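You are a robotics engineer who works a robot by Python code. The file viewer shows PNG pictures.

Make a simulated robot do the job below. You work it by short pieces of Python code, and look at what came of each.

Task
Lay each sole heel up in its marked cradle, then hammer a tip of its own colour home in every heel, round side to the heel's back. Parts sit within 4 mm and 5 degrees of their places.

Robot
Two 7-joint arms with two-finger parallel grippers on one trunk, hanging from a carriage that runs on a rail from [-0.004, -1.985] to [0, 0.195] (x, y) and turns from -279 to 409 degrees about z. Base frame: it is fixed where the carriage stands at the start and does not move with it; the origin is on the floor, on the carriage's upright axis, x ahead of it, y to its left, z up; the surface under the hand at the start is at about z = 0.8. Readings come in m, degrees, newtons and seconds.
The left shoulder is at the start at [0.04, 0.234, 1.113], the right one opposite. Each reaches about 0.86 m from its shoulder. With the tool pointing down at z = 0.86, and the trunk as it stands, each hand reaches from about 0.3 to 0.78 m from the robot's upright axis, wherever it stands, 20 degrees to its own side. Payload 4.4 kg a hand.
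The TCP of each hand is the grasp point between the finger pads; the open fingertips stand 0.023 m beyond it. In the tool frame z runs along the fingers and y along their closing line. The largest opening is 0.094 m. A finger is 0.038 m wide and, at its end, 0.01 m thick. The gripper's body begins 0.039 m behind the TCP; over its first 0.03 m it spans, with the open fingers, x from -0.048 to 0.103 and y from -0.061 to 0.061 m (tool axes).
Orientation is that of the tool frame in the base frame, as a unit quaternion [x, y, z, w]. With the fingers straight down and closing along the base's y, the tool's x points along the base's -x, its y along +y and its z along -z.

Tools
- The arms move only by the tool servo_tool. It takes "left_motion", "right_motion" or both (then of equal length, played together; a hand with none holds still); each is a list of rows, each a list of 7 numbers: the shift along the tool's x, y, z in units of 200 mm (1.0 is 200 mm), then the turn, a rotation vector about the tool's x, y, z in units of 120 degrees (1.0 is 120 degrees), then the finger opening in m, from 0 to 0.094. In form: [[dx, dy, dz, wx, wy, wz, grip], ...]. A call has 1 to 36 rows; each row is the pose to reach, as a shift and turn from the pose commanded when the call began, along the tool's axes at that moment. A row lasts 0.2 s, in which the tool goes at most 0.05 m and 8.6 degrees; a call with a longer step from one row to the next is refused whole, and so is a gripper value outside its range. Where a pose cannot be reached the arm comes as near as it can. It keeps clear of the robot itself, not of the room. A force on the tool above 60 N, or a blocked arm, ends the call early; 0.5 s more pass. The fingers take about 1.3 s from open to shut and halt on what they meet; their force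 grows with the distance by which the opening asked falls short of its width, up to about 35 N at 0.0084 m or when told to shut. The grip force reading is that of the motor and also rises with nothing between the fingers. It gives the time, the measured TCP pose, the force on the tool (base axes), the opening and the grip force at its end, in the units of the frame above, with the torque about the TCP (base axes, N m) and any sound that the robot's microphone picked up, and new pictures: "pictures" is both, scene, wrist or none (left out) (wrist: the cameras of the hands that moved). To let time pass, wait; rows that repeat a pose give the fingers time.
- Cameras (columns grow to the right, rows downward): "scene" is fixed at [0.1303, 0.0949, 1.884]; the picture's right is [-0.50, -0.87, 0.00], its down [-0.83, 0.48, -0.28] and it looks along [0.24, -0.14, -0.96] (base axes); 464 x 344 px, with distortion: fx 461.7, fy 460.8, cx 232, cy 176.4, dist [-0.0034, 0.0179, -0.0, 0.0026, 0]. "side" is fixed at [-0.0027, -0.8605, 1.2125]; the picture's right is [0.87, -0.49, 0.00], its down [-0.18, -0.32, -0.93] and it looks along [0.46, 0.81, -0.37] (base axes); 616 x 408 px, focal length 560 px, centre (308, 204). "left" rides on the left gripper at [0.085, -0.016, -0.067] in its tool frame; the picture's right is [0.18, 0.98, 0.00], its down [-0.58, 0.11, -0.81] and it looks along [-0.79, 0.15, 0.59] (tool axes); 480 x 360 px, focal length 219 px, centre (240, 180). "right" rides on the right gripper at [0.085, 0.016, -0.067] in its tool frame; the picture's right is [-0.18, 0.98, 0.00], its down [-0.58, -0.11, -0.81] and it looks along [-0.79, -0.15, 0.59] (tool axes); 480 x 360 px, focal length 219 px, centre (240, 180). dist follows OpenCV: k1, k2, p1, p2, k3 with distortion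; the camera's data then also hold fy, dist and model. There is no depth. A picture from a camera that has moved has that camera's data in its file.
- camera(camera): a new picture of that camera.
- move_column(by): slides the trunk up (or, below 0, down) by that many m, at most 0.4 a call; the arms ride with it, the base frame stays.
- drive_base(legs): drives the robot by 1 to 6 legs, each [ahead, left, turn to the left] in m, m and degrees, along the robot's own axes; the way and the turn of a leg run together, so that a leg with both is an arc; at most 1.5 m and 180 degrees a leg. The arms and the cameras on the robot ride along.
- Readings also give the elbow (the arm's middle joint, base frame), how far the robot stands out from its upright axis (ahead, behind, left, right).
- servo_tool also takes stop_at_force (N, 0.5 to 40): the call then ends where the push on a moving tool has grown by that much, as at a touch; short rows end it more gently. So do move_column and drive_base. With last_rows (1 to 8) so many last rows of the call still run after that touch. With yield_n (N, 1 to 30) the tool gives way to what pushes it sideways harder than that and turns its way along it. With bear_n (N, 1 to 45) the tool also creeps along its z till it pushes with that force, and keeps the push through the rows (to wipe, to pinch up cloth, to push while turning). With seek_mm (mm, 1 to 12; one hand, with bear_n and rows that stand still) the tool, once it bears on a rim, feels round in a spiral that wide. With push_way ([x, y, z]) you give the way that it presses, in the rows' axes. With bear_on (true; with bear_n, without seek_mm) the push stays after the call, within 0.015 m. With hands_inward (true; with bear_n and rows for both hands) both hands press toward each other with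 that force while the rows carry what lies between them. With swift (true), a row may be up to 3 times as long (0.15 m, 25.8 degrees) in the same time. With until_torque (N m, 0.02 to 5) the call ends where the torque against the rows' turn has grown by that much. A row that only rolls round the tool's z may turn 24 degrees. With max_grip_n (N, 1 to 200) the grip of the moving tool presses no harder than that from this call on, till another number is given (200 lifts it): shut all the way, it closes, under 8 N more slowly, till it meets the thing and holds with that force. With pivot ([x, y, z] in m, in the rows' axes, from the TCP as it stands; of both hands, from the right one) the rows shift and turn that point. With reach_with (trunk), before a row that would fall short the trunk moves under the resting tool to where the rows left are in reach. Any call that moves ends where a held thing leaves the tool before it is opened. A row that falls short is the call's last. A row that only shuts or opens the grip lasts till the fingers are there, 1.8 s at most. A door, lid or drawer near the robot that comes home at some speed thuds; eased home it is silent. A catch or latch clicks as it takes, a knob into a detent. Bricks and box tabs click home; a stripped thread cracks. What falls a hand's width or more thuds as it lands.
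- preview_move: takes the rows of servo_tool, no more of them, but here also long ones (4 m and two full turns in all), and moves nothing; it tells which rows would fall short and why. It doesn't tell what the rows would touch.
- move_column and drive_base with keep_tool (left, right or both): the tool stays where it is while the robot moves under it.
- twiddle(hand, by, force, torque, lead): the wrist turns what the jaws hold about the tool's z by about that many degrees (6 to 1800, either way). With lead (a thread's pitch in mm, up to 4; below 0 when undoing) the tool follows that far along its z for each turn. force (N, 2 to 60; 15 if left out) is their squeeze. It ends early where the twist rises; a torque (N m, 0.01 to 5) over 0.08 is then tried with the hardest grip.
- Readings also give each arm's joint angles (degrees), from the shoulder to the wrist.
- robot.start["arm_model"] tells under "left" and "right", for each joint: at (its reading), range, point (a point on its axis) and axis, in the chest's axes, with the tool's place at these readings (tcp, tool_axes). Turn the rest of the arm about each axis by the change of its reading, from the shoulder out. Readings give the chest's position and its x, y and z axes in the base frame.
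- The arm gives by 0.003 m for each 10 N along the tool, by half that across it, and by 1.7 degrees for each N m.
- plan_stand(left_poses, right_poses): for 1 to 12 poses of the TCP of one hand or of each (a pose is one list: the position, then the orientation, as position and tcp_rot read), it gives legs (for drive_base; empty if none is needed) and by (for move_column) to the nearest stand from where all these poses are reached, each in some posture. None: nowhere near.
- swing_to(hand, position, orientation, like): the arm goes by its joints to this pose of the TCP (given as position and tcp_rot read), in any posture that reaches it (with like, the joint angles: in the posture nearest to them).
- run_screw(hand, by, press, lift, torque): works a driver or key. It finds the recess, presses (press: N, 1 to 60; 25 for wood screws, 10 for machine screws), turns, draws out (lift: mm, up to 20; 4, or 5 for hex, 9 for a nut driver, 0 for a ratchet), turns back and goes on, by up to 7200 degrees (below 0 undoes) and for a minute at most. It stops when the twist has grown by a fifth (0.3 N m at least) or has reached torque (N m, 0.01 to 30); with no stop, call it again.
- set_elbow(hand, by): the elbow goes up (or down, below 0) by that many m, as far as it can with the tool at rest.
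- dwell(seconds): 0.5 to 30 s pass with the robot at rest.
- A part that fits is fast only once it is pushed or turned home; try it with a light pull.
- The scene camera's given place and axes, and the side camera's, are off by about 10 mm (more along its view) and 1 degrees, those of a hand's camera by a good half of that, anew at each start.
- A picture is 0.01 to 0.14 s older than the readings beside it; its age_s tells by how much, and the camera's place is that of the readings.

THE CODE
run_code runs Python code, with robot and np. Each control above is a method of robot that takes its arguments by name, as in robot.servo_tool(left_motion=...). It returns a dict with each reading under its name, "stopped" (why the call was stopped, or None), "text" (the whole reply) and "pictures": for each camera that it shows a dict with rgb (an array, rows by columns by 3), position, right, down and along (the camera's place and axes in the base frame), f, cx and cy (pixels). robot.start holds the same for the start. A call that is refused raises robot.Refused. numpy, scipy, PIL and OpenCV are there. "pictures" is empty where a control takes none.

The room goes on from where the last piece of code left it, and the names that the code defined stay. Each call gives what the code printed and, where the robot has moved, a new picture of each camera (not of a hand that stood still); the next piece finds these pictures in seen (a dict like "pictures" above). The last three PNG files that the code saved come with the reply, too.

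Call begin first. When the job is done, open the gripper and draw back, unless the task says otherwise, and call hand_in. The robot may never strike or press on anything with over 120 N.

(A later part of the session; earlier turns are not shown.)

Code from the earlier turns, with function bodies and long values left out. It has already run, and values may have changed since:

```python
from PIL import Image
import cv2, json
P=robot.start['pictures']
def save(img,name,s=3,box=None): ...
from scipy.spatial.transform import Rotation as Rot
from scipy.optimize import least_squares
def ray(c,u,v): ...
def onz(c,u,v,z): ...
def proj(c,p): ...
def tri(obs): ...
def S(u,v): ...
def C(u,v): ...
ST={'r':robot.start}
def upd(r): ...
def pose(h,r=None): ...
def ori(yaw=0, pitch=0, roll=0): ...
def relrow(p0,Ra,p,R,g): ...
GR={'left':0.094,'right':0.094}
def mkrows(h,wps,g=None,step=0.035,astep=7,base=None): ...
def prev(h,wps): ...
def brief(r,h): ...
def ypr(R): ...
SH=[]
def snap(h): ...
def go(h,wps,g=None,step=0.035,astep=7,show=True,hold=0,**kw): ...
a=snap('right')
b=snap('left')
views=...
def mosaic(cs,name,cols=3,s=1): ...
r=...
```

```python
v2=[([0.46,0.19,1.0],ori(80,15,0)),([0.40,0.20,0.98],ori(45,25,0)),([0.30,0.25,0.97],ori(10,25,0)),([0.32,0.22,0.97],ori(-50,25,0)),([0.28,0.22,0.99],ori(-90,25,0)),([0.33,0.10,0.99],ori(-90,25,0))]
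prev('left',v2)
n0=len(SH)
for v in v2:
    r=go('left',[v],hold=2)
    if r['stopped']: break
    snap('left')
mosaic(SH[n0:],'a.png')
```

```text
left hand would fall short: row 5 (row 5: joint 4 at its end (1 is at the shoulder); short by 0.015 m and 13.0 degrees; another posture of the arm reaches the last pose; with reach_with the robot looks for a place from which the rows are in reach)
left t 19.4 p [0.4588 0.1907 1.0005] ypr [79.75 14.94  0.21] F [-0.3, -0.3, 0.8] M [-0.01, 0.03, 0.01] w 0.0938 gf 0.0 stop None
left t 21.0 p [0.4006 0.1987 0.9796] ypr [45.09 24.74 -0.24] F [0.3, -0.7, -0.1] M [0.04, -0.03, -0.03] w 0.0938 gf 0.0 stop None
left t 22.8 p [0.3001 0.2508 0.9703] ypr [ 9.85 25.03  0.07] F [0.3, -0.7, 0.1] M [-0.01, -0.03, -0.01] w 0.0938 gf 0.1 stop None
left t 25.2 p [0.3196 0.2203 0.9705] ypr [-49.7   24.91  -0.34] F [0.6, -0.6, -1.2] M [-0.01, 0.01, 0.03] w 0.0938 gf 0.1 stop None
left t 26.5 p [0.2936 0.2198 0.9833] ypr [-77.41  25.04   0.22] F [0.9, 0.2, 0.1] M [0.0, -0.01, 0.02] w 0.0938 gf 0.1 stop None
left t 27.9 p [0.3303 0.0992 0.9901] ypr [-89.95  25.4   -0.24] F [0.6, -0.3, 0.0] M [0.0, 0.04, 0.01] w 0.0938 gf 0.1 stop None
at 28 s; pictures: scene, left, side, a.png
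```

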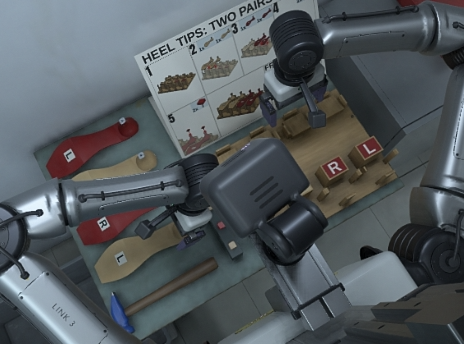

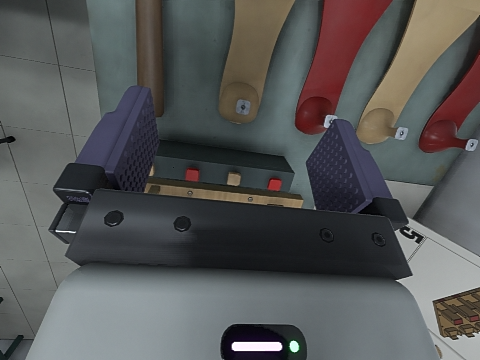

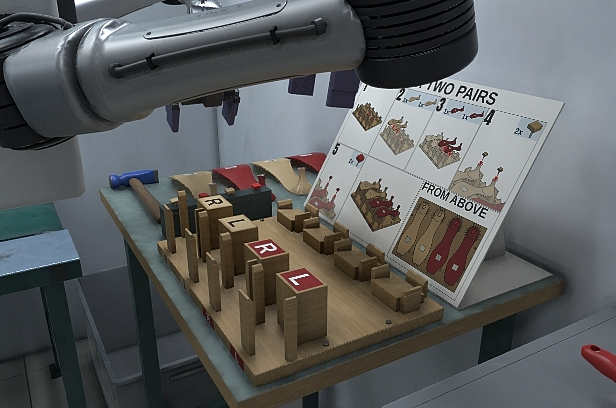

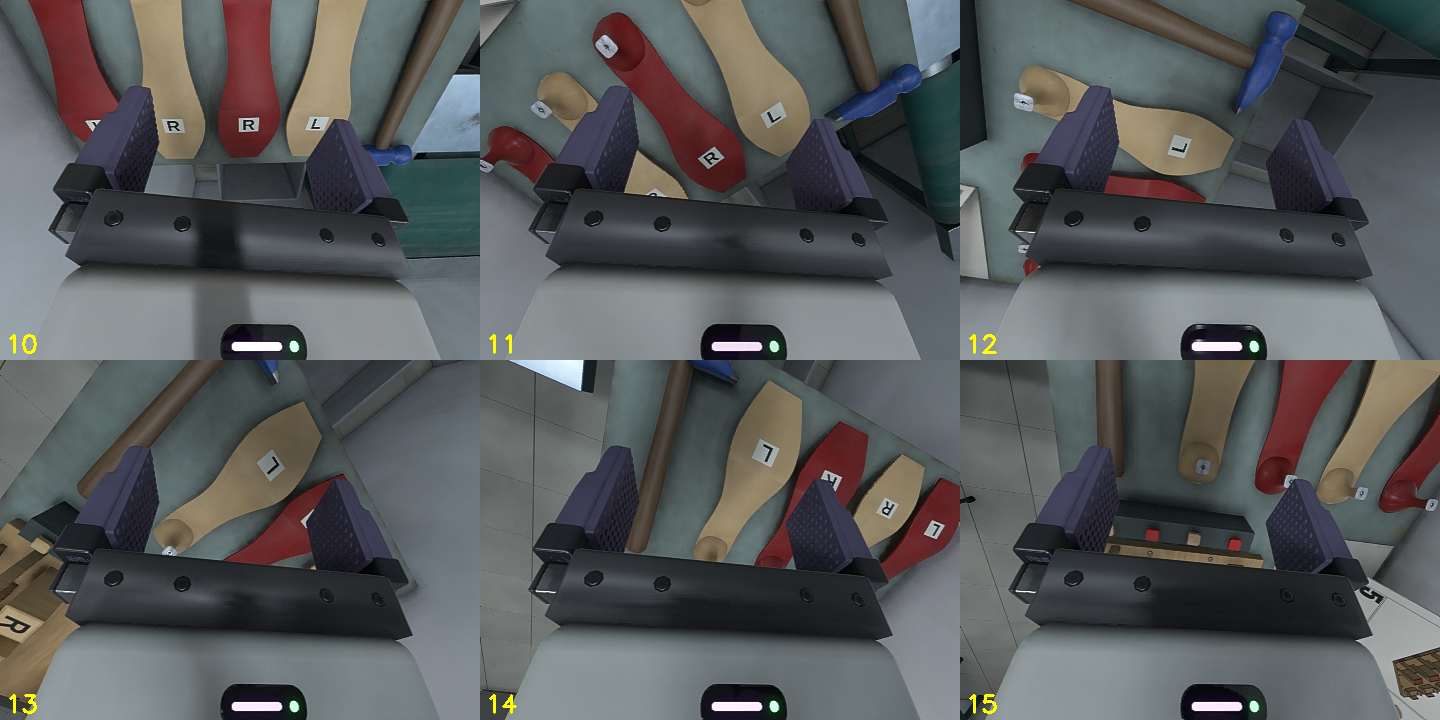

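```python
from scipy.ndimage import map_coordinates, gaussian_filter
def refine_quad(chan,q,w=2.5):
    q=np.array(q,float);ctr=q.mean(0)
    for it in range(2):
        L=[]
        for i in range(4):
            a,b=q[i],q[(i+1)%4];t=(b-a)/np.linalg.norm(b-a);n=np.array([t[1],-t[0]])
            if n@(a-ctr)<0:n=-n
            pts=[]
            for s in np.linspace(0.15,0.85,15):
                p=a+(b-a)*s;d=np.linspace(-w+0.7,w,41)
                v=map_coordinates(chan,[p[1]+d*n[1],p[0]+d*n[0]],order=3,mode='nearest')
                g=-np.gradient(v);k=np.argmax(g);gg=np.clip(g-0.5*g[k],0,None)
                pts.append(p+n*(gg@d)/gg.sum())
            pts=np.array(pts);m=pts.mean(0);u=np.linalg.svd(pts-m)[2][1];L.append((u,u@m))
        q=np.array([np.linalg.solve(np.array([L[i-1][0],L[i][0]]),[L[i-1][1],L[i][1]]) for i in range(4)])
    return q
def labels(c):
    im=c['rgb'].astype(float);B=im[...,2]
    m=((B>150)&(im.max(2)-im.min(2)<28)).astype(np.uint8)
    cs,_=cv2.findContours(m,cv2.RETR_EXTERNAL,cv2.CHAIN_APPROX_NONE);out=[]
    for k in cs:
        hull=cv2.convexHull(k);A=cv2.contourArea(hull)
        if A<130 or A>1500: continue
        q=cv2.approxPolyDP(hull,0.05*cv2.arcLength(hull,True),True)[:,0]
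        if len(q)!=4 or q.min()<3 or q[:,0].max()>476: continue
        p=onz(c,*q.mean(0),0.838)
        if abs(p[1]-0.25)>0.03: continue
        i=int(round((p[0]-0.343)/0.096))
        if i<0 or i>3: continue
        q=refine_quad(gaussian_filter(B,0.5),q)
        W=np.array([onz(c,*x,0.838) for x in q]);d=W-W.mean(0)
        side=np.linalg.norm(W-np.roll(W,1,0),axis=1)
        if side.max()/side.min()>1.25: continue
        idx=[(1 if x[0]>0 else 0)+(2 if x[1]>0 else 0) for x in d]
        if len(set(idx))<4: continue
        for j,x in zip(idx,q): out.append((c['id'],'lab%d_%d'%(i,j),x))
    return out
OBS=[]
for c in SH[1:]:
    o=labels(c);OBS+=o;print(c['id'],sorted(set(x[1][:4] for x in o)))
CAL={'left':np.zeros(6),'right':np.zeros(6),'scene':np.zeros(6),'side':np.zeros(6)}
def cor(c,x=None,dx=None):
    x=CAL[c['h']] if x is None else x
    Rc=np.stack([c['right'],c['down'],c['along']],1);u,_,vt=np.linalg.svd(Rc);Rc=u@vt
    d=dict(c);pos=c['position']+Rc@x[:3];Rn=Rc@Rot.from_rotvec(x[3:6]).as_matrix()
    if dx is not None:
        pos=pos+dx[:3];Rn=Rot.from_rotvec(dx[3:]).as_matrix()@Rn
    d['position']=pos;d['right'],d['down'],d['along']=Rn.T
    d['cx']=c['cx']-0.5;d['cy']=c['cy']-0.5
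    return d
def BA(OBS,hs,perview=None,extra=False,sig=0.3):
    names=sorted(set(o[1] for o in OBS));names=[n for n in names if sum(o[1]==n for o in OBS)>=2]
    OBS=[o for o in OBS if o[1] in names]
    ids=sorted(set(o[0] for o in OBS))
    X0=np.array([tri([(cor(SH[o[0]]),*o[2]) for o in OBS if o[1]==n])[0] for n in names])
    by={i:([names.index(o[1]) for o in OBS if o[0]==i],np.array([o[2] for o in OBS if o[0]==i])) for i in ids}
    nh=6*len(hs);nx=3*len(names)
    def f(z):
        cal=dict(CAL);cal.update({h:z[6*k:6*k+6] for k,h in enumerate(hs)});X=z[nh:nh+nx].reshape(-1,3);res=[];pri=[]
        for k,i in enumerate(ids):
            dx=z[nh+nx+6*k:nh+nx+6*k+6] if perview else None
            c=cor(SH[i],cal[SH[i]['h']],dx)
            if extra: c['f']=c['f']*(1+z[-1])
            res.append((np.atleast_2d(proj(c,X[by[i][0]]))-by[i][1]).ravel()/sig)
            if perview: pri.append(np.r_[dx[:3]/perview[0],dx[3:]/perview[1]])
        return np.concatenate(res+pri)
    z0=np.r_[np.concatenate([CAL[h] for h in hs]) if hs else [],X0.ravel(),np.zeros(6*len(ids) if perview else 0),np.zeros(1 if extra else 0)]
    s=least_squares(f,z0,loss='soft_l1',x_scale=1e-3)
    r=f(s.x)[:2*len(OBS)]*sig
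    cov=np.linalg.pinv(s.jac.T@s.jac)
    print('rms px',r.std().round(3),'med',np.median(abs(r)).round(3),'n',len(OBS))
    for k,h in enumerate(hs): print(h,'mm',s.x[6*k:6*k+3]*1000,'deg',np.degrees(s.x[6*k+3:6*k+6]),'sd',np.sqrt(np.diag(cov))[6*k:6*k+6]*[1e3,1e3,1e3,57,57,57])
    if extra: print('f',s.x[-1])
    if perview: 
        D=s.x[nh+nx:nh+nx+6*len(ids)].reshape(-1,6);print('perview sd mm',D[:,:3].std(0)*1000,'deg',np.degrees(D[:,3:].std(0)))
    return {h:s.x[6*k:6*k+6] for k,h in enumerate(hs)},dict(zip(names,s.x[nh:nh+nx].reshape(-1,3)))
cal,X=BA(OBS,['left'])
cal2,X2=BA(OBS,['left'],extra=True)
cal3,X3=BA(OBS,['left'],perview=(0.0004,0.0015))
for n in X: print(n,X[n],X3[n])
```

```text
1 ['lab0', 'lab1', 'lab2', 'lab3']
code8:15: RuntimeWarning: invalid value encountered in divide
  pts.append(p+n*(gg@d)/gg.sum())
Traceback (most recent call last):
  File "code8", line 42, in <module>
    o=labels(c);OBS+=o;print(c['id'],sorted(set(x[1][:4] for x in o)))
  File "code8", line 32, in labels
    q=refine_quad(gaussian_filter(B,0.5),q)
  File "code8", line 16, in refine_quad
    pts=np.array(pts);m=pts.mean(0);u=np.linalg.svd(pts-m)[2][1];L.append((u,u@m))
                                      ~~~~~~~~~~~~~^^^^^^^
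numpy.linalg.LinAlgError: SVD did not converge
at 28 s; pictures: none, as the robot has not moved
```

```python
import warnings; warnings.filterwarnings('ignore')
_rq=refine_quad
def labels(c):
    im=c['rgb'].astype(float);B=im[...,2]
    m=((B>150)&(im.max(2)-im.min(2)<28)).astype(np.uint8)
    cs,_=cv2.findContours(m,cv2.RETR_EXTERNAL,cv2.CHAIN_APPROX_NONE);out=[]
    for k in cs:
        hull=cv2.convexHull(k);A=cv2.contourArea(hull)
        if A<130 or A>1500: continue
        q=cv2.approxPolyDP(hull,0.05*cv2.arcLength(hull,True),True)[:,0]
        if len(q)!=4 or q.min()<3 or q[:,0].max()>476: continue
        p=onz(c,*q.mean(0),0.838)
        if abs(p[1]-0.25)>0.03: continue
        i=int(round((p[0]-0.343)/0.096))
        if i<0 or i>3: continue
        try: q=refine_quad(gaussian_filter(B,0.5),q)
        except Exception: continue
        W=np.array([onz(c,*x,0.838) for x in q]);d=W-W.mean(0)
        side=np.linalg.norm(W-np.roll(W,1,0),axis=1)
        if side.max()/side.min()>1.25: continue
        idx=[(1 if x[0]>0 else 0)+(2 if x[1]>0 else 0) for x in d]
        if len(set(idx))<4: continue
        for j,x in zip(idx,q): out.append((c['id'],'lab%d_%d'%(i,j),x))
    return out
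OBS=[]
for c in SH[1:]:
    o=labels(c);OBS+=o;print(c['id'],sorted(set(x[1][:4] for x in o)))
CAL={'left':np.zeros(6),'right':np.zeros(6),'scene':np.zeros(6),'side':np.zeros(6)}
def cor(c,x=None,dx=None):
    x=CAL[c['h']] if x is None else x
    Rc=np.stack([c['right'],c['down'],c['along']],1);u,_,vt=np.linalg.svd(Rc);Rc=u@vt
    d=dict(c);pos=c['position']+Rc@x[:3];Rn=Rc@Rot.from_rotvec(x[3:6]).as_matrix()
    if dx is not None:
        pos=pos+dx[:3];Rn=Rot.from_rotvec(dx[3:]).as_matrix()@Rn
    d['position']=pos;d['right'],d['down'],d['along']=Rn.T
    d['cx']=c['cx']-0.5;d['cy']=c['cy']-0.5
    return d
def BA(OBS,hs,perview=None,extra=False,sig=0.3):
    names=sorted(set(o[1] for o in OBS));names=[n for n in names if sum(o[1]==n for o in OBS)>=2]
    OBS=[o for o in OBS if o[1] in names]
    ids=sorted(set(o[0] for o in OBS))
    X0=np.array([tri([(cor(SH[o[0]]),*o[2]) for o in OBS if o[1]==n])[0] for n in names])
    by={i:([names.index(o[1]) for o in OBS if o[0]==i],np.array([o[2] for o in OBS if o[0]==i])) for i in ids}
    nh=6*len(hs);nx=3*len(names)
    def f(z):
        cal=dict(CAL);cal.update({h:z[6*k:6*k+6] for k,h in enumerate(hs)});X=z[nh:nh+nx].reshape(-1,3);res=[];pri=[]
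        for k,i in enumerate(ids):
            dx=z[nh+nx+6*k:nh+nx+6*k+6] if perview else None
            c=cor(SH[i],cal[SH[i]['h']],dx)
            if extra: c['f']=c['f']*(1+z[-1])
            res.append((np.atleast_2d(proj(c,X[by[i][0]]))-by[i][1]).ravel()/sig)
            if perview: pri.append(np.r_[dx[:3]/perview[0],dx[3:]/perview[1]])
        return np.concatenate(res+pri)
    z0=np.r_[np.concatenate([CAL[h] for h in hs]) if hs else [],X0.ravel(),np.zeros(6*len(ids) if perview else 0),np.zeros(1 if extra else 0)]
    s=least_squares(f,z0,loss='soft_l1',x_scale=1e-3,max_nfev=40)
    r=f(s.x)[:2*len(OBS)]*sig
    cov=np.linalg.pinv(s.jac.T@s.jac)
    print('rms px',r.std().round(3),'med',np.median(abs(r)).round(3),'n',len(OBS))
    for k,h in enumerate(hs): print(h,'mm',s.x[6*k:6*k+3]*1000,'deg',np.degrees(s.x[6*k+3:6*k+6]),'sd',np.sqrt(np.diag(cov))[6*k:6*k+6]*[1e3,1e3,1e3,57,57,57])
    if extra: print('f',s.x[-1])
    if perview: 
        D=s.x[nh+nx:nh+nx+6*len(ids)].reshape(-1,6);print('perview sd mm',D[:,:3].std(0)*1000,'deg',np.degrees(D[:,3:].std(0)))
    return {h:s.x[6*k:6*k+6] for k,h in enumerate(hs)},dict(zip(names,s.x[nh:nh+nx].reshape(-1,3)))
cal,X=BA(OBS,['left'])
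cal2,X2=BA(OBS,['left'],extra=True)
cal3,X3=BA(OBS,['left'],perview=(0.0004,0.0015))
for n in X: print(n,X[n],X3[n])
```

```text
1 ['lab0', 'lab1', 'lab2', 'lab3']
2 ['lab3']
3 ['lab0', 'lab1', 'lab3']
4 ['lab0']
5 []
6 []
7 ['lab1', 'lab2', 'lab3']
8 ['lab1']
9 []
10 []
11 []
12 []
13 []
14 ['lab2', 'lab3']
15 []
rms px 0.318 med 0.113 n 60
left mm [ 0.6308  4.3918 -4.9661] deg [-0.9178 -0.193  -0.2997] sd [0.4299 0.7899 0.4975 0.1533 0.0724 0.068 ]
rms px 0.317 med 0.116 n 60
left mm [ 0.5592  4.3253 -5.1801] deg [-0.9251 -0.175  -0.3037] sd [0.5187 0.8471 1.0266 0.1582 0.1035 0.0703]
f 0.0010874453622438508
rms px 0.067 med 0.041 n 60
left mm [ 0.6994  5.8295 -5.0684] deg [-0.6033 -0.2727 -0.236 ] sd [0.8304 1.6694 1.3963 0.2847 0.1737 0.1957]
perview sd mm [0.16   0.1827 0.0967] deg [0.0327 0.0465 0.026 ]
lab0_0 [0.3342 0.2414 0.8263] [0.335  0.2424 0.8284]
lab0_1 [0.3607 0.2405 0.8262] [0.3614 0.2415 0.8286]
lab0_2 [0.335 0.263 0.821] [0.3361 0.264  0.8241]
lab0_3 [0.361  0.262  0.8205] [0.3618 0.263  0.8236]
lab1_0 [0.4275 0.2417 0.8307] [0.4275 0.2416 0.8298]
lab1_1 [0.4536 0.2424 0.8302] [0.4538 0.2423 0.8292]
lab1_2 [0.4269 0.2633 0.826 ] [0.427  0.2634 0.8251]
lab1_3 [0.4531 0.264  0.8259] [0.4533 0.264  0.825 ]
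lab2_0 [0.525  0.2425 0.8299] [0.5254 0.2422 0.8292]
lab2_1 [0.5511 0.2421 0.8299] [0.5516 0.2418 0.8291]
lab2_2 [0.5253 0.2638 0.8253] [0.5257 0.2636 0.8247]
lab2_3 [0.5515 0.2635 0.8253] [0.552  0.2632 0.8245]
lab3_0 [0.6185 0.2418 0.8305] [0.6196 0.2413 0.8292]
lab3_1 [0.6441 0.2428 0.8314] [0.6457 0.2421 0.8298]
lab3_2 [0.6176 0.2634 0.8258] [0.6188 0.2629 0.8244]
lab3_3 [0.6432 0.2643 0.8265] [0.645  0.2638 0.8248]
at 28 s; pictures: none, as the robot has not moved
```

```python
CAL['left']=cal3['left']
st=np.stack([c['rgb'] for c in SH[1:16]]).astype(float)
gm=np.zeros((360,480),np.uint8)
cv2.fillPoly(gm,[np.array([[128,84],[152,85],[161,142],[147,192],[315,209],[304,162],[333,117],[351,120],[392,196],[411,220],[480,360],[0,360],[47,230],[66,162],[104,111],[116,108]])],1)
GM={'left':gm}
def labels2(c,X):
    cc=cor(c);B=gaussian_filter(c['rgb'][...,2].astype(float),0.5);out=[]
    for i in range(4):
        ns=['lab%d_%d'%(i,j) for j in(0,1,3,2)]
        W=np.array([X[n] for n in ns])
        if ((W-cc['position'])@cc['along']).min()<0.02: continue
        q=proj(cc,W)
        if q.min()<2 or q[:,0].max()>477 or q[:,1].max()>357: continue
        if any(GM[c['h']][int(y),int(x)] for x,y in q): continue
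        try: q2=refine_quad(B,refine_quad(B,q,3.5),2.2)
        except Exception: continue
        if abs(q2-q).max()>4: print('far',c['id'],i,abs(q2-q).max()); continue
        out+=[(c['id'],n,x) for n,x in zip(ns,q2)]
    return out
OBS=[]
for c in SH[1:16]:
    o=labels2(c,X3);OBS+=o;print(c['id'],sorted(set(x[1][:4] for x in o)))
cal,X=BA(OBS,['left'])
cal3,X3=BA(OBS,['left'],perview=(0.0004,0.0015),sig=0.12)
cal4,X4=BA(OBS,['left'],perview=(0.0004,0.0015),sig=0.12,extra=True)
for n in X: print(n,X[n],X3[n])
```

```text
1 ['lab0', 'lab1', 'lab2', 'lab3']
2 ['lab3']
3 ['lab0', 'lab1', 'lab2', 'lab3']
4 ['lab0', 'lab1']
5 []
6 ['lab1', 'lab2']
7 ['lab1', 'lab2', 'lab3']
8 ['lab1']
9 ['lab0', 'lab1', 'lab2', 'lab3']
far 10 0 5.3331855200264044
10 ['lab1', 'lab2']
11 ['lab0', 'lab1']
12 ['lab0']
13 ['lab0']
14 ['lab0', 'lab2', 'lab3']
15 []
rms px 0.553 med 0.295 n 120
left mm [ 1.4242  4.4809 -5.0697] deg [-0.789  -0.3864 -0.3448] sd [0.3111 0.7411 0.3102 0.1395 0.0552 0.04  ]
rms px 0.197 med 0.047 n 120
left mm [ 0.6293  5.8134 -3.7974] deg [-0.3462 -0.3108 -0.1597] sd [0.2988 1.0143 1.1349 0.1145 0.0877 0.1233]
perview sd mm [0.309  0.2807 0.2295] deg [0.0568 0.0723 0.0412]
rms px 0.197 med 0.042 n 120
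left mm [ 0.5178  5.4248 -5.1942] deg [-0.4119 -0.2763 -0.1736] sd [0.3015 1.0446 1.3848 0.1167 0.0892 0.1239]
f 0.006744497686612086
perview sd mm [0.2933 0.2784 0.2182] deg [0.0559 0.069  0.0372]
lab0_0 [0.336  0.243  0.8304] [0.3359 0.2431 0.8282]
lab0_1 [0.3619 0.242  0.8304] [0.362  0.2421 0.8281]
lab0_2 [0.3364 0.2642 0.8249] [0.3368 0.2645 0.8235]
lab0_3 [0.3625 0.2633 0.8259] [0.3627 0.2635 0.8238]
lab1_0 [0.4274 0.2416 0.8299] [0.4277 0.2418 0.828 ]
lab1_1 [0.4536 0.2423 0.8297] [0.454  0.2425 0.8277]
lab1_2 [0.4269 0.2633 0.8256] [0.4272 0.2636 0.8234]
lab1_3 [0.4531 0.2638 0.8252] [0.4536 0.2642 0.8233]
lab2_0 [0.5251 0.2424 0.8286] [0.5256 0.2422 0.8276]
lab2_1 [0.5512 0.242  0.8286] [0.5517 0.2418 0.8276]
lab2_2 [0.5254 0.2639 0.8242] [0.5259 0.2637 0.8231]
lab2_3 [0.5516 0.2635 0.8241] [0.5521 0.2632 0.8231]
lab3_0 [0.619  0.2418 0.8287] [0.62   0.2411 0.8273]
lab3_1 [0.6448 0.2428 0.8294] [0.6459 0.242  0.828 ]
lab3_2 [0.6181 0.2635 0.8242] [0.619  0.2629 0.8229]
lab3_3 [0.6448 0.2643 0.824 ] [0.6459 0.2636 0.8225]
at 28 s; pictures: none, as the robot has not moved
```

```python
CAL['left']=cal3['left'];XL=X3;OBSL=OBS
def ok(h,wps):
    p0,Ra=pose(h)
    rows=[relrow(p0,Ra,p,R,GR[h]) for p,R in wps]
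    t=robot.preview_move(**{h+'_motion':rows})['text']
    if 'every row is in reach' not in t: print(t);return False
    return True
go('left',[([0.42,0.28,1.02],ori(-90,10))])
v3=[([0.36,-0.3,1.02],ori(0,25)),([0.30,-0.28,1.0],ori(0,25)),([0.33,-0.28,1.0],ori(50,20,10)),([0.34,-0.27,1.0],ori(90,20)),([0.34,-0.17,1.0],ori(90,25,-15)),([0.34,-0.17,1.02],ori(60,30,0)),([0.32,-0.15,1.02],ori(0,25,0)),([0.34,-0.3,1.02],ori(-45,15,0)),([0.34,-0.32,1.02],ori(-90,15,0))]
print(ok('right',v3))
```

```text
left t 29.7 p [0.4199 0.2809 1.0195] ypr [-90.25   9.49   0.06] F [0.3, -0.3, -0.5] M [0.0, -0.03, 0.04] w 0.0938 gf 0.1 stop None
True
at 30 s; pictures: scene, left, side
```

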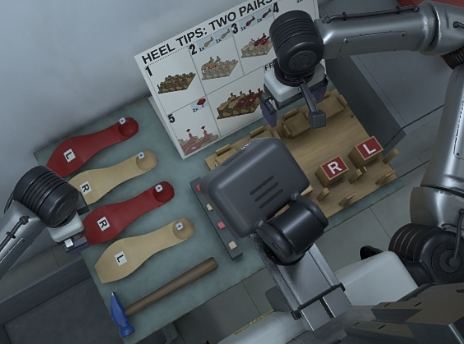

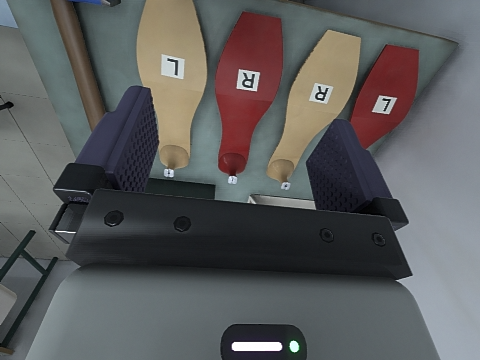

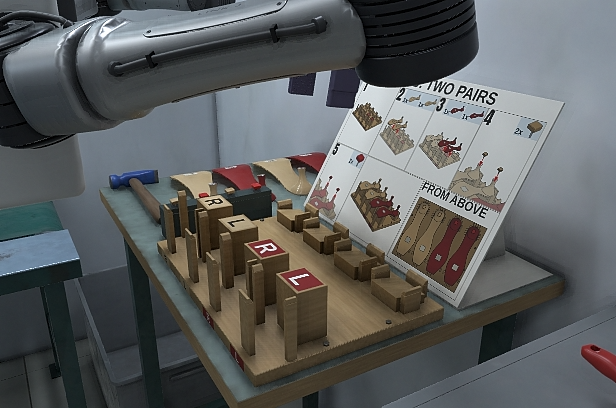

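```python
snap('left')
n0=len(SH)
for v in v3:
    r=go('right',[v],hold=2)
    if r['stopped']: break
    snap('right')
mosaic(SH[n0:],'a.png')
```

```text
right t 31.3 p [ 0.3595 -0.3007  1.0199] ypr [-0.02 24.71  0.11] F [0.8, 0.0, -1.1] M [0.0, 0.0, -0.01] w 0.0941 gf 0.0 stop None
right t 32.2 p [ 0.2999 -0.2797  0.9982] ypr [ 0.07 25.18 -0.34] F [0.4, 0.5, -0.7] M [0.02, 0.0, 0.02] w 0.0941 gf 0.2 stop None
right t 34.4 p [ 0.3313 -0.2782  1.0013] ypr [50.13 19.92  9.9 ] F [-0.7, 0.2, 0.1] M [0.01, 0.03, -0.03] w 0.0941 gf 0.1 stop None
right t 36.1 p [ 0.339  -0.2725  1.001 ] ypr [89.62 20.11 -0.15] F [0.3, -0.3, 0.5] M [0.02, 0.03, -0.02] w 0.0941 gf 0.0 stop None
right t 37.6 p [ 0.3408 -0.1672  1.0008] ypr [ 90.05  24.63 -14.71] F [-0.1, -0.4, -0.3] M [-0.03, -0.01, 0.01] w 0.0941 gf 0.1 stop None
right t 39.0 p [ 0.3392 -0.1718  1.0189] ypr [59.76 30.08  0.03] F [-0.4, -0.1, 0.0] M [-0.03, 0.0, -0.02] w 0.0941 gf 0.0 stop None
right t 41.3 p [ 0.3188 -0.1505  1.0198] ypr [ 0.25 24.82 -0.06] F [0.5, -0.1, -0.4] M [0.01, -0.04, 0.03] w 0.0941 gf 0.0 stop None
right t 43.5 p [ 0.3414 -0.301   1.0215] ypr [-44.95  15.05  -0.01] F [-0.5, -0.2, 0.4] M [-0.01, 0.01, 0.0] w 0.0941 gf 0.1 stop None
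right t 45.5 p [ 0.3392 -0.3184  1.0197] ypr [-90.23  15.21  -0.11] F [0.9, 0.7, 0.8] M [-0.02, -0.03, 0.03] w 0.0941 gf 0.0 stop None
at 46 s; pictures: scene, right, side, a.png
```

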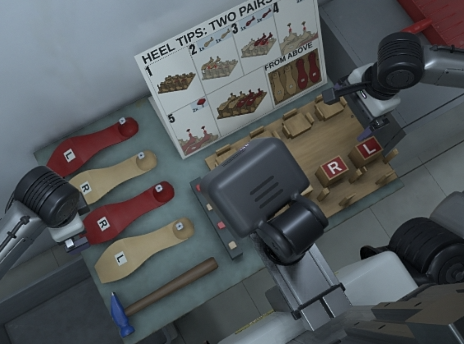

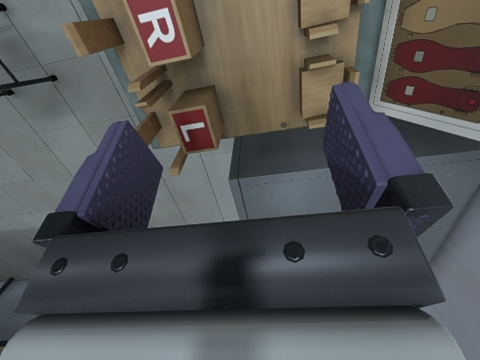

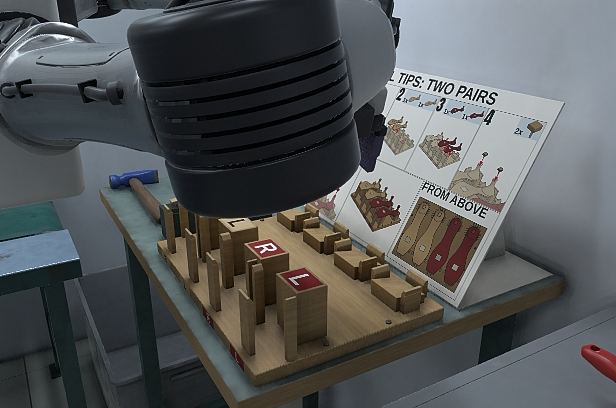

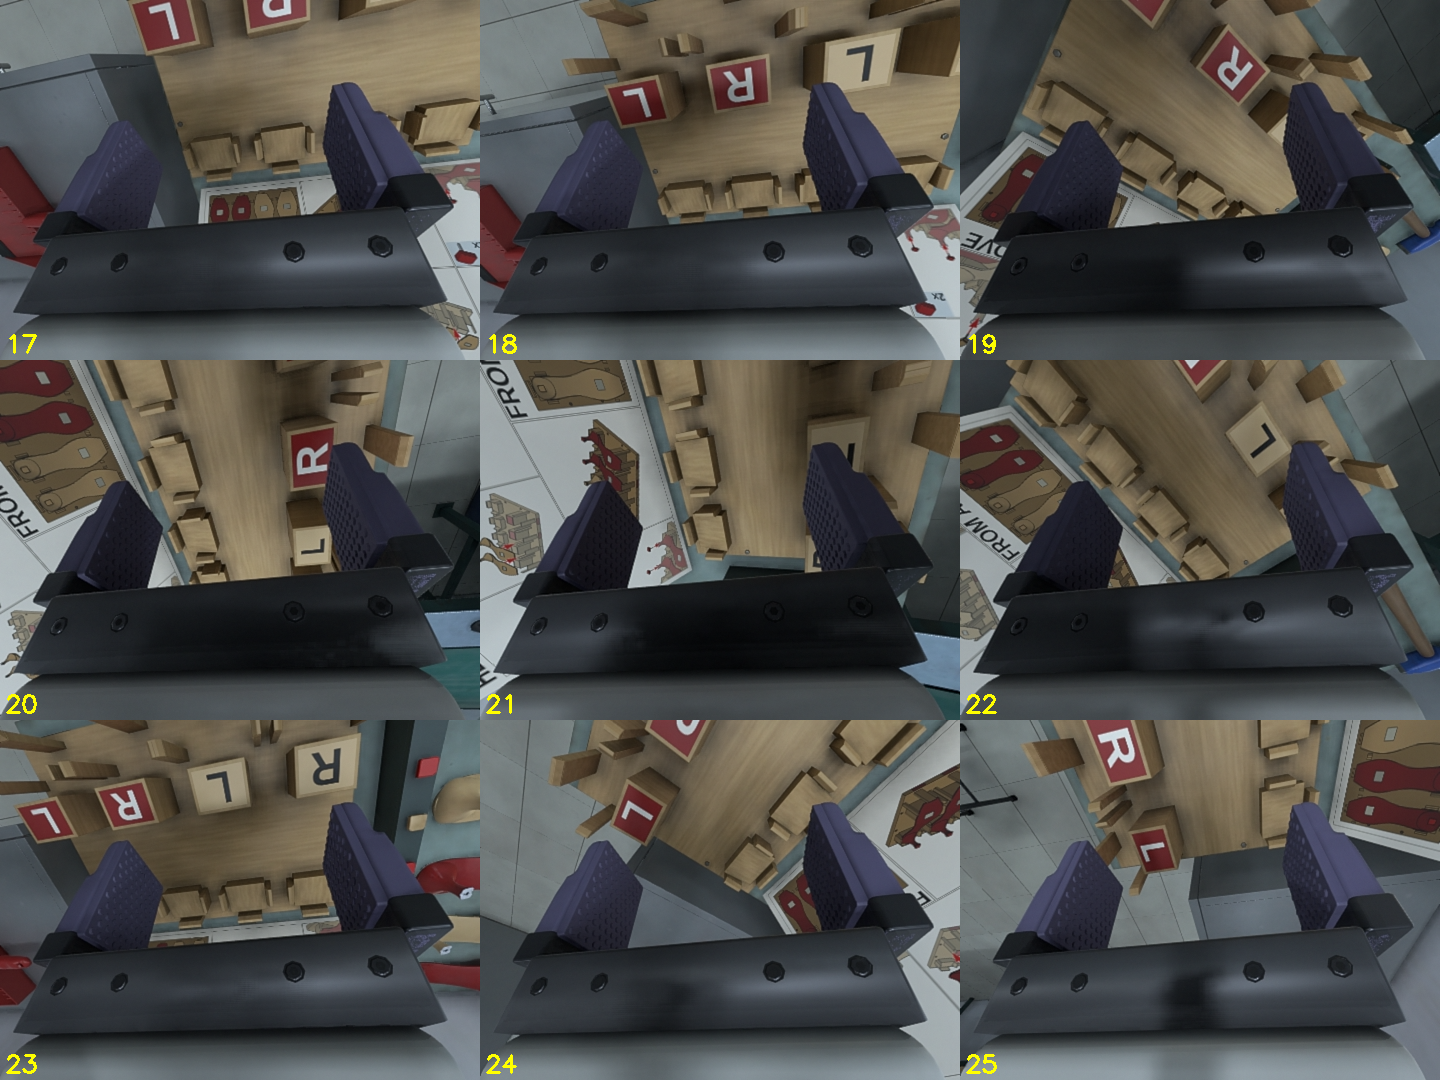

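```python
MNT={}
for h in('left','right'):
    cs=[c for c in SH if c['h']==h]
    ps=np.array([c['tR'].inv().apply(c['position']-c['tp']) for c in cs])
    Rs=Rot.from_matrix([c['tR'].inv().as_matrix()@np.stack([c['right'],c['down'],c['along']],1) for c in cs])
    MNT[h]=(ps.mean(0),Rs.mean());print(h,ps.mean(0),ps.std(0),np.degrees((Rs.mean().inv()*Rs).as_rotvec().std(0)))
def lookat(h,tgt,R,dist,uv=(240,90)):
    mp,mR=MNT[h];d=np.array([(uv[0]-240)/218.8,(uv[1]-180)/218.8,1]);d/=np.linalg.norm(d)
    cp=np.array(tgt)-dist*(R*mR).apply(d)
    return cp-R.apply(mp),R
T=[0.28,-0.305,0.886]
v4=[lookat('right',T,R,d,uv) for R,d,uv in[(ori(-60,20),0.22,(240,70)),(ori(-20,0),0.2,(240,60)),(ori(0,40),0.2,(240,110)),(ori(20,20,-25),0.21,(240,70)),(ori(20,20,25),0.21,(240,70)),(ori(70,5,0),0.23,(240,70)),(ori(90,35,0),0.22,(240,90)),(ori(110,15,0),0.22,(240,60))]]
for p,R in v4: print(p,ypr(R))
print(ST['r']['right_elbow'],ok('right',v4))
```

```text
left [ 0.0841 -0.0159 -0.0671] [0.0009 0.0008 0.0007] [0.079  0.0607 0.0886]
right [ 0.0847  0.0155 -0.0668] [0.0007 0.0007 0.0009] [0.0643 0.0944 0.0569]
[ 0.2982 -0.3309  1.0121] [-60.  20.   0.]
[ 0.2817 -0.3056  1.0006] [-20.   0.   0.]
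[ 0.3176 -0.2989  0.9786] [-0. 40.  0.]
[ 0.2933 -0.246   0.9904] [ 20.  20. -25.]
[ 0.3269 -0.3382  0.9921] [20. 20. 25.]
[ 0.2745 -0.3092  1.0252] [70.  5.  0.]
[ 0.2745 -0.2583  1.0011] [90. 35.  0.]
[ 0.269  -0.2792  1.0159] [110.  15.   0.]
right hand would fall short: row 2, 6, 7, 8 (row 2: joint 4 at its end (1 is at the shoulder); short by 0.011 m and 14.0 degrees; the last pose is in reach with the trunk moved by -0.15 m; with reach_with the robot looks for a place from which the rows are in reach)
[0.1165, -0.5994, 1.1565] False
at 46 s; pictures: scene, side
```

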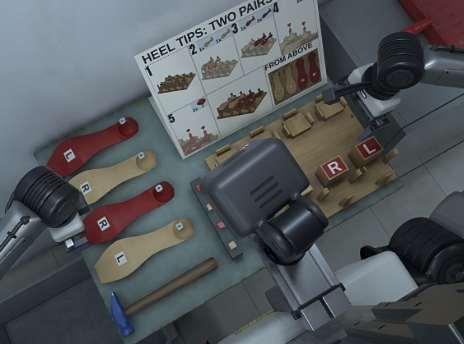

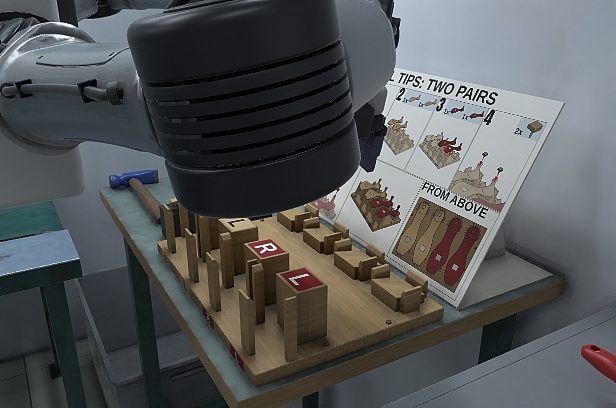

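```python
T2=[0.30,-0.305,0.886]
v4=[lookat('right',T,R,d,uv) for R,d,uv in[(ori(-60,20),0.22,(240,70)),(ori(-20,20),0.2,(240,60)),(ori(0,40),0.2,(240,110)),(ori(20,20,-25),0.21,(240,70)),(ori(20,20,25),0.21,(240,70)),(ori(70,15,10),0.23,(300,60)),(ori(90,35,10),0.22,(300,70)),(ori(110,15,10),0.22,(300,60))]]
n0=len(SH)
for v in v4:
    if not ok('right',[v]): continue
    r=go('right',[v],hold=2);print(r['right_elbow'])
    if r['stopped']: break
    snap('right')
mosaic(SH[n0:],'a.png')
```

```text
right t 47.2 p [ 0.2989 -0.3311  1.0113] ypr [-59.69  19.82   0.31] F [0.1, 0.3, 0.3] M [-0.02, 0.02, 0.0] w 0.0941 gf 0.0 stop None
[0.0928, -0.6079, 1.1375]
right t 48.8 p [ 0.3174 -0.3199  0.9921] ypr [-19.82  20.16  -0.37] F [0.5, 0.3, -1.0] M [0.01, -0.01, 0.01] w 0.0941 gf 0.0 stop None
[0.1585, -0.5882, 1.1694]
right t 50.4 p [ 0.3188 -0.2992  0.9804] ypr [-0.22 39.88  0.28] F [-0.1, -0.2, -0.2] M [0.01, 0.0, 0.01] w 0.0941 gf 0.2 stop None
[0.2297, -0.5519, 1.1825]
right t 52.1 p [ 0.2923 -0.2445  0.99  ] ypr [ 19.91  20.11 -24.97] F [0.1, 0.2, 0.4] M [-0.02, 0.03, -0.03] w 0.0941 gf 0.2 stop None
[0.3003, -0.4682, 1.247]
right t 54.3 p [ 0.3271 -0.3377  0.9923] ypr [20.15 19.85 24.93] F [0.4, -0.1, 0.5] M [0.01, 0.01, -0.03] w 0.0941 gf 0.0 stop None
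[0.1552, -0.5893, 1.1502]
right t 56.4 p [ 0.3549 -0.3134  1.0095] ypr [70.04 15.39  9.83] F [-0.7, 0.2, 0.0] M [-0.01, -0.01, -0.01] w 0.0941 gf 0.0 stop None
[0.2181, -0.5555, 1.1949]
right t 58.0 p [ 0.3482 -0.2498  0.9906] ypr [89.74 34.63 10.37] F [-0.3, 0.0, 0.5] M [0.03, -0.04, 0.0] w 0.0941 gf 0.0 stop None
[0.316, -0.4572, 1.24]
right t 59.4 p [ 0.3412 -0.2641  1.0018] ypr [110.34  15.01   9.69] F [0.0, -0.2, 0.7] M [0.03, 0.01, -0.04] w 0.0941 gf 0.0 stop None
[0.2573, -0.5239, 1.2153]
at 59 s; pictures: scene, right, side, a.png
```

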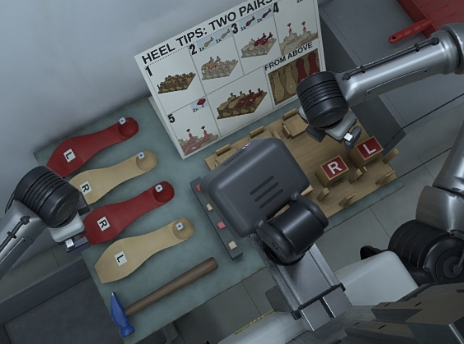

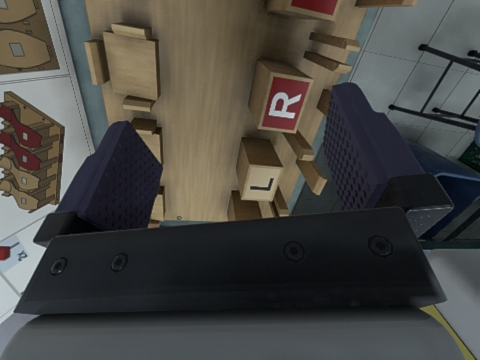

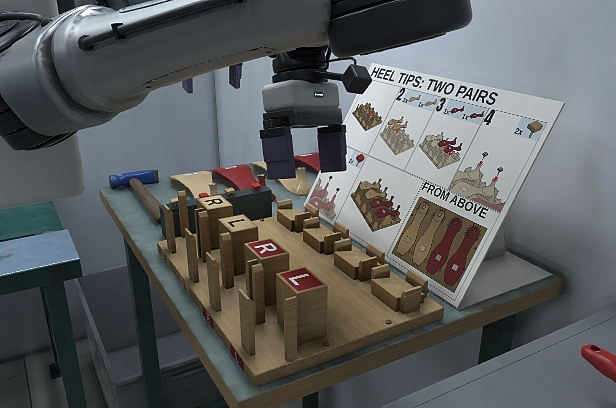

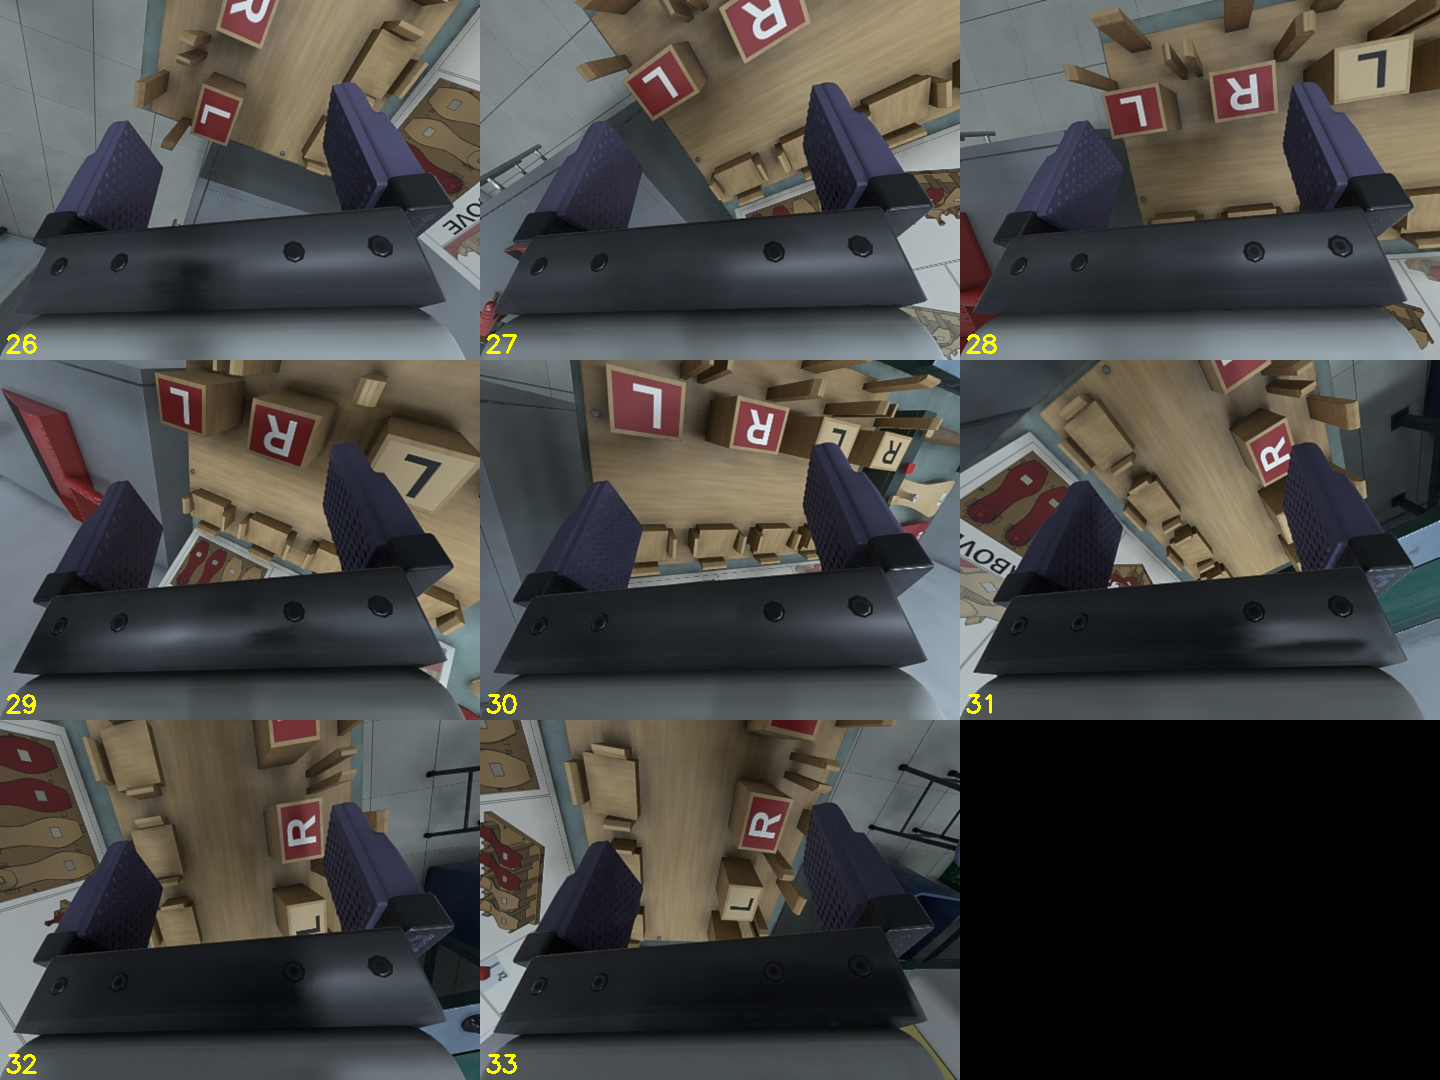

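```python
gm=np.zeros((360,480),np.uint8)
cv2.fillPoly(gm,[np.array([[110,120],[132,119],[165,165],[150,226],[339,208],[321,143],[331,82],[358,81],[413,160],[455,200],[480,360],[0,360],[30,238],[85,153]])],1)
GM['right']=gm
def redlabs(c):
    im=c['rgb'].astype(float);cc=cor(c)
    m=((im[...,0]>1.55*im[...,1])&(im[...,0]>50)).astype(np.uint8)
    cs,_=cv2.findContours(m,cv2.RETR_EXTERNAL,cv2.CHAIN_APPROX_NONE);out=[]
    G=-gaussian_filter(im[...,1],0.5)
    for k in cs:
        hull=cv2.convexHull(k);A=cv2.contourArea(hull)
        if A<400 or A>6000: continue
        q=cv2.approxPolyDP(hull,0.05*cv2.arcLength(hull,True),True)[:,0]
        if len(q)!=4 or q.min()<2 or q[:,0].max()>477: continue
        if any(GM[c['h']][int(y),int(x)] for x,y in q): continue
        p=onz(cc,*q.mean(0),0.886)
        if abs(p[0]-0.28)>0.03: continue
        i=int(round((-0.065-p[1])/0.096))
        try: q=refine_quad(G,refine_quad(G,q,3),2.2)
        except Exception: continue
        W=np.array([onz(cc,*x,0.886) for x in q]);d=W-W.mean(0)
        side=np.linalg.norm(W-np.roll(W,1,0),axis=1)
        if side.max()/side.min()>1.25: continue
        idx=[(1 if x[0]>0 else 0)+(2 if x[1]>0 else 0) for x in d]
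        if len(set(idx))<4: continue
        for j,x in zip(idx,q): out.append((c['id'],'cr%d_%d'%(i,j),x))
    return out
OBSR=[]
for c in SH:
    if c['h']=='right':
        o=redlabs(c);OBSR+=o;print(c['id'],sorted(set(x[1][:3] for x in o)),end='; ')
cal,X=BA(OBSR,['right'])
cal3,X3=BA(OBSR,['right'],perview=(0.0004,0.0015),sig=0.12)
for n in X: print(n,X[n],X3[n])
```

```text
0 []; 17 []; 18 []; 19 []; 20 []; 21 []; 22 []; 23 []; 24 []; 25 []; 26 []; 27 []; 28 []; 29 []; 30 []; 31 []; 32 []; 33 []; Traceback (most recent call last):
  File "code15", line 32, in <module>
    cal,X=BA(OBSR,['right'])
          ~~^^^^^^^^^^^^^^^^
  File "code9", line 56, in BA
    s=least_squares(f,z0,loss='soft_l1',x_scale=1e-3,max_nfev=40)
  File "code9", line 54, in f
    return np.concatenate(res+pri)
           ~~~~~~~~~~~~~~^^^^^^^^^
ValueError: need at least one array to concatenate
at 59 s; pictures: none, as the robot has not moved
```

```python
c=SH[28];im=c['rgb'].astype(float)
print(im[75,265],im[110,160],im[150,250],im[65,285])
m=((im[...,0]>1.55*im[...,1])&(im[...,0]>50)).astype(np.uint8)
cs,_=cv2.findContours(m,cv2.RETR_EXTERNAL,cv2.CHAIN_APPROX_NONE)
for k in cs:
    hull=cv2.convexHull(k);A=cv2.contourArea(hull)
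    if A>400:
        q=cv2.approxPolyDP(hull,0.05*cv2.arcLength(hull,True),True)[:,0]
        print(A,q.tolist(),[onz(cor(c),*x,0.886) for x in q])
save(c['rgb'],'a.png',3)
```

```text
[108.  51.  53.] [102.  40.  42.] [89. 77. 57.] [121. 109.  86.]
3189.0 [[2, 213], [36, 316], [0, 353]] [array([ 0.3504, -0.5867,  0.886 ]), array([ 0.4918, -0.6008,  0.886 ]), array([ 0.5529, -0.6861,  0.886 ])]
2004.5 [[193, 87], [201, 127], [155, 134], [145, 97]] [array([ 0.2563, -0.3411,  0.886 ]), array([ 0.2905, -0.3404,  0.886 ]), array([ 0.2905, -0.3853,  0.886 ]), array([ 0.2573, -0.3867,  0.886 ])]
2517.5 [[310, 66], [313, 109], [259, 118], [253, 76]] [array([ 0.2565, -0.2424,  0.886 ]), array([ 0.2899, -0.2422,  0.886 ]), array([ 0.2905, -0.2877,  0.886 ]), array([ 0.2562, -0.2885,  0.886 ])]
at 59 s; pictures: a.png
```

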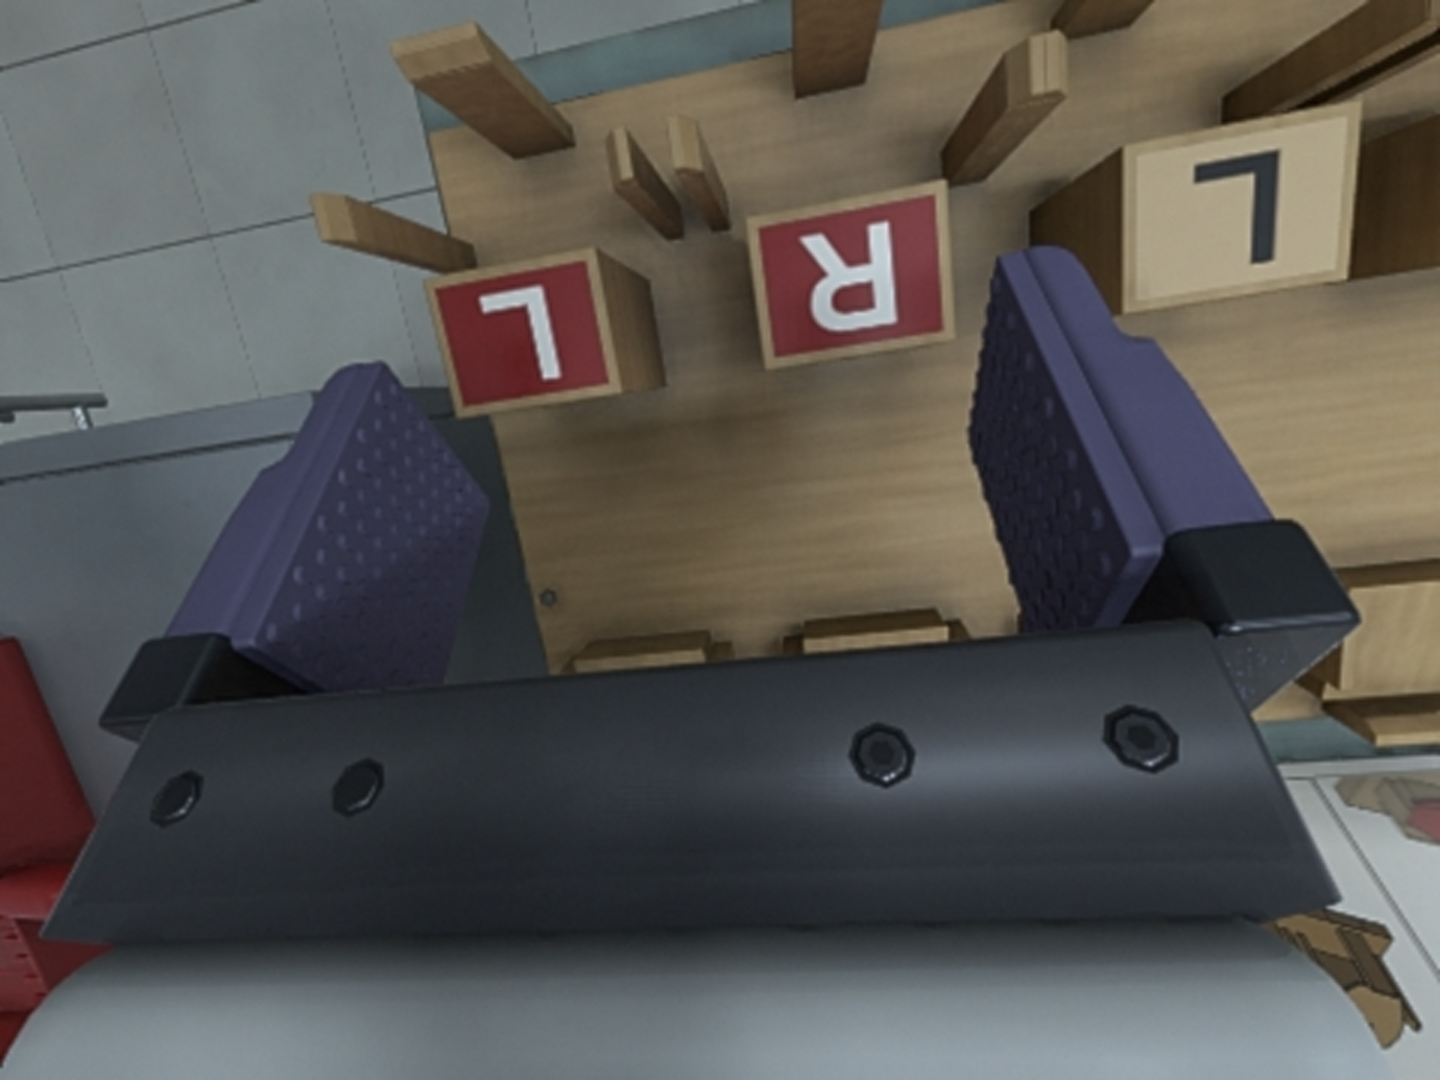

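```python
def redlabs(c):
    im=c['rgb'].astype(float);cc=cor(c)
    m=((im[...,0]>1.55*im[...,1])&(im[...,0]>50)).astype(np.uint8)
    cs,_=cv2.findContours(m,cv2.RETR_EXTERNAL,cv2.CHAIN_APPROX_NONE);out=[]
    G=-gaussian_filter(im[...,1],0.5)
    for k in cs:
        hull=cv2.convexHull(k);A=cv2.contourArea(hull)
        if A<400 or A>6000: continue
        q=cv2.approxPolyDP(hull,0.05*cv2.arcLength(hull,True),True)[:,0]
        if len(q)!=4 or q.min()<2 or q[:,0].max()>477: continue
        if any(GM[c['h']][int(y),int(x)] for x,y in q): continue
        p=onz(cc,*q.mean(0),0.886)
        if abs(p[0]-0.28)>0.03: continue
        i=int(round((-0.065-p[1])/0.096))
        try: q=refine_quad(G,refine_quad(G,q,3),2.2)
        except Exception: continue
        W=np.array([onz(cc,*x,0.886) for x in q]);d=W-W.mean(0)
        if abs(abs(d[:,0])-0.017).max()>0.003 or abs(abs(d[:,1])-0.023).max()>0.003: continue
        idx=[(1 if x[0]>0 else 0)+(2 if x[1]>0 else 0) for x in d]
        if len(set(idx))<4: continue
        for j,x in zip(idx,q): out.append((c['id'],'cr%d_%d'%(i,j),x))
    return out
OBSR=[]
for c in SH:
    if c['h']=='right':
        o=redlabs(c);OBSR+=o;print(c['id'],sorted(set(x[1][:3] for x in o)),end='; ')
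cal,X=BA(OBSR,['right'])
cal3,X3=BA(OBSR,['right'],perview=(0.0004,0.0015),sig=0.12)
for n in X: print(n,X[n],X3[n])
# test: is the pose better when camera pose and TCP reading are averaged?
```

```text
0 []; 17 []; 18 ['cr2', 'cr3']; 19 ['cr2']; 20 []; 21 []; 22 []; 23 ['cr2', 'cr3']; 24 ['cr3']; 25 []; 26 ['cr3']; 27 ['cr3']; 28 ['cr2', 'cr3']; 29 ['cr2', 'cr3']; 30 ['cr2', 'cr3']; 31 []; 32 ['cr2']; 33 ['cr2']; rms px 0.767 med 0.256 n 64
right mm [3.3108 2.3146 7.7816] deg [-0.0193  0.1803  0.0989] sd [0.6237 0.9492 0.8491 0.2896 0.135  0.1251]
rms px 0.074 med 0.03 n 64
right mm [4.8868 1.0403 8.7893] deg [-0.1994 -0.2829  0.1858] sd [0.6537 0.7049 1.0137 0.1558 0.1927 0.2438]
perview sd mm [0.6102 0.3094 0.3266] deg [0.0561 0.0504 0.0805]
cr2_0 [ 0.2619 -0.2865  0.8863] [ 0.262  -0.2864  0.8863]
cr2_1 [ 0.2957 -0.2864  0.8855] [ 0.2957 -0.2865  0.8856]
cr2_2 [ 0.2618 -0.2407  0.8868] [ 0.2621 -0.2408  0.8862]
cr2_3 [ 0.2956 -0.2406  0.8861] [ 0.2958 -0.2409  0.8856]
cr3_0 [ 0.2621 -0.3813  0.8853] [ 0.2619 -0.3802  0.8865]
cr3_1 [ 0.2961 -0.3812  0.8847] [ 0.2955 -0.3802  0.8859]
cr3_2 [ 0.262  -0.3351  0.886 ] [ 0.2619 -0.3345  0.8866]
cr3_3 [ 0.2958 -0.335   0.8853] [ 0.2956 -0.3346  0.886 ]
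at 59 s; pictures: none, as the robot has not moved
```

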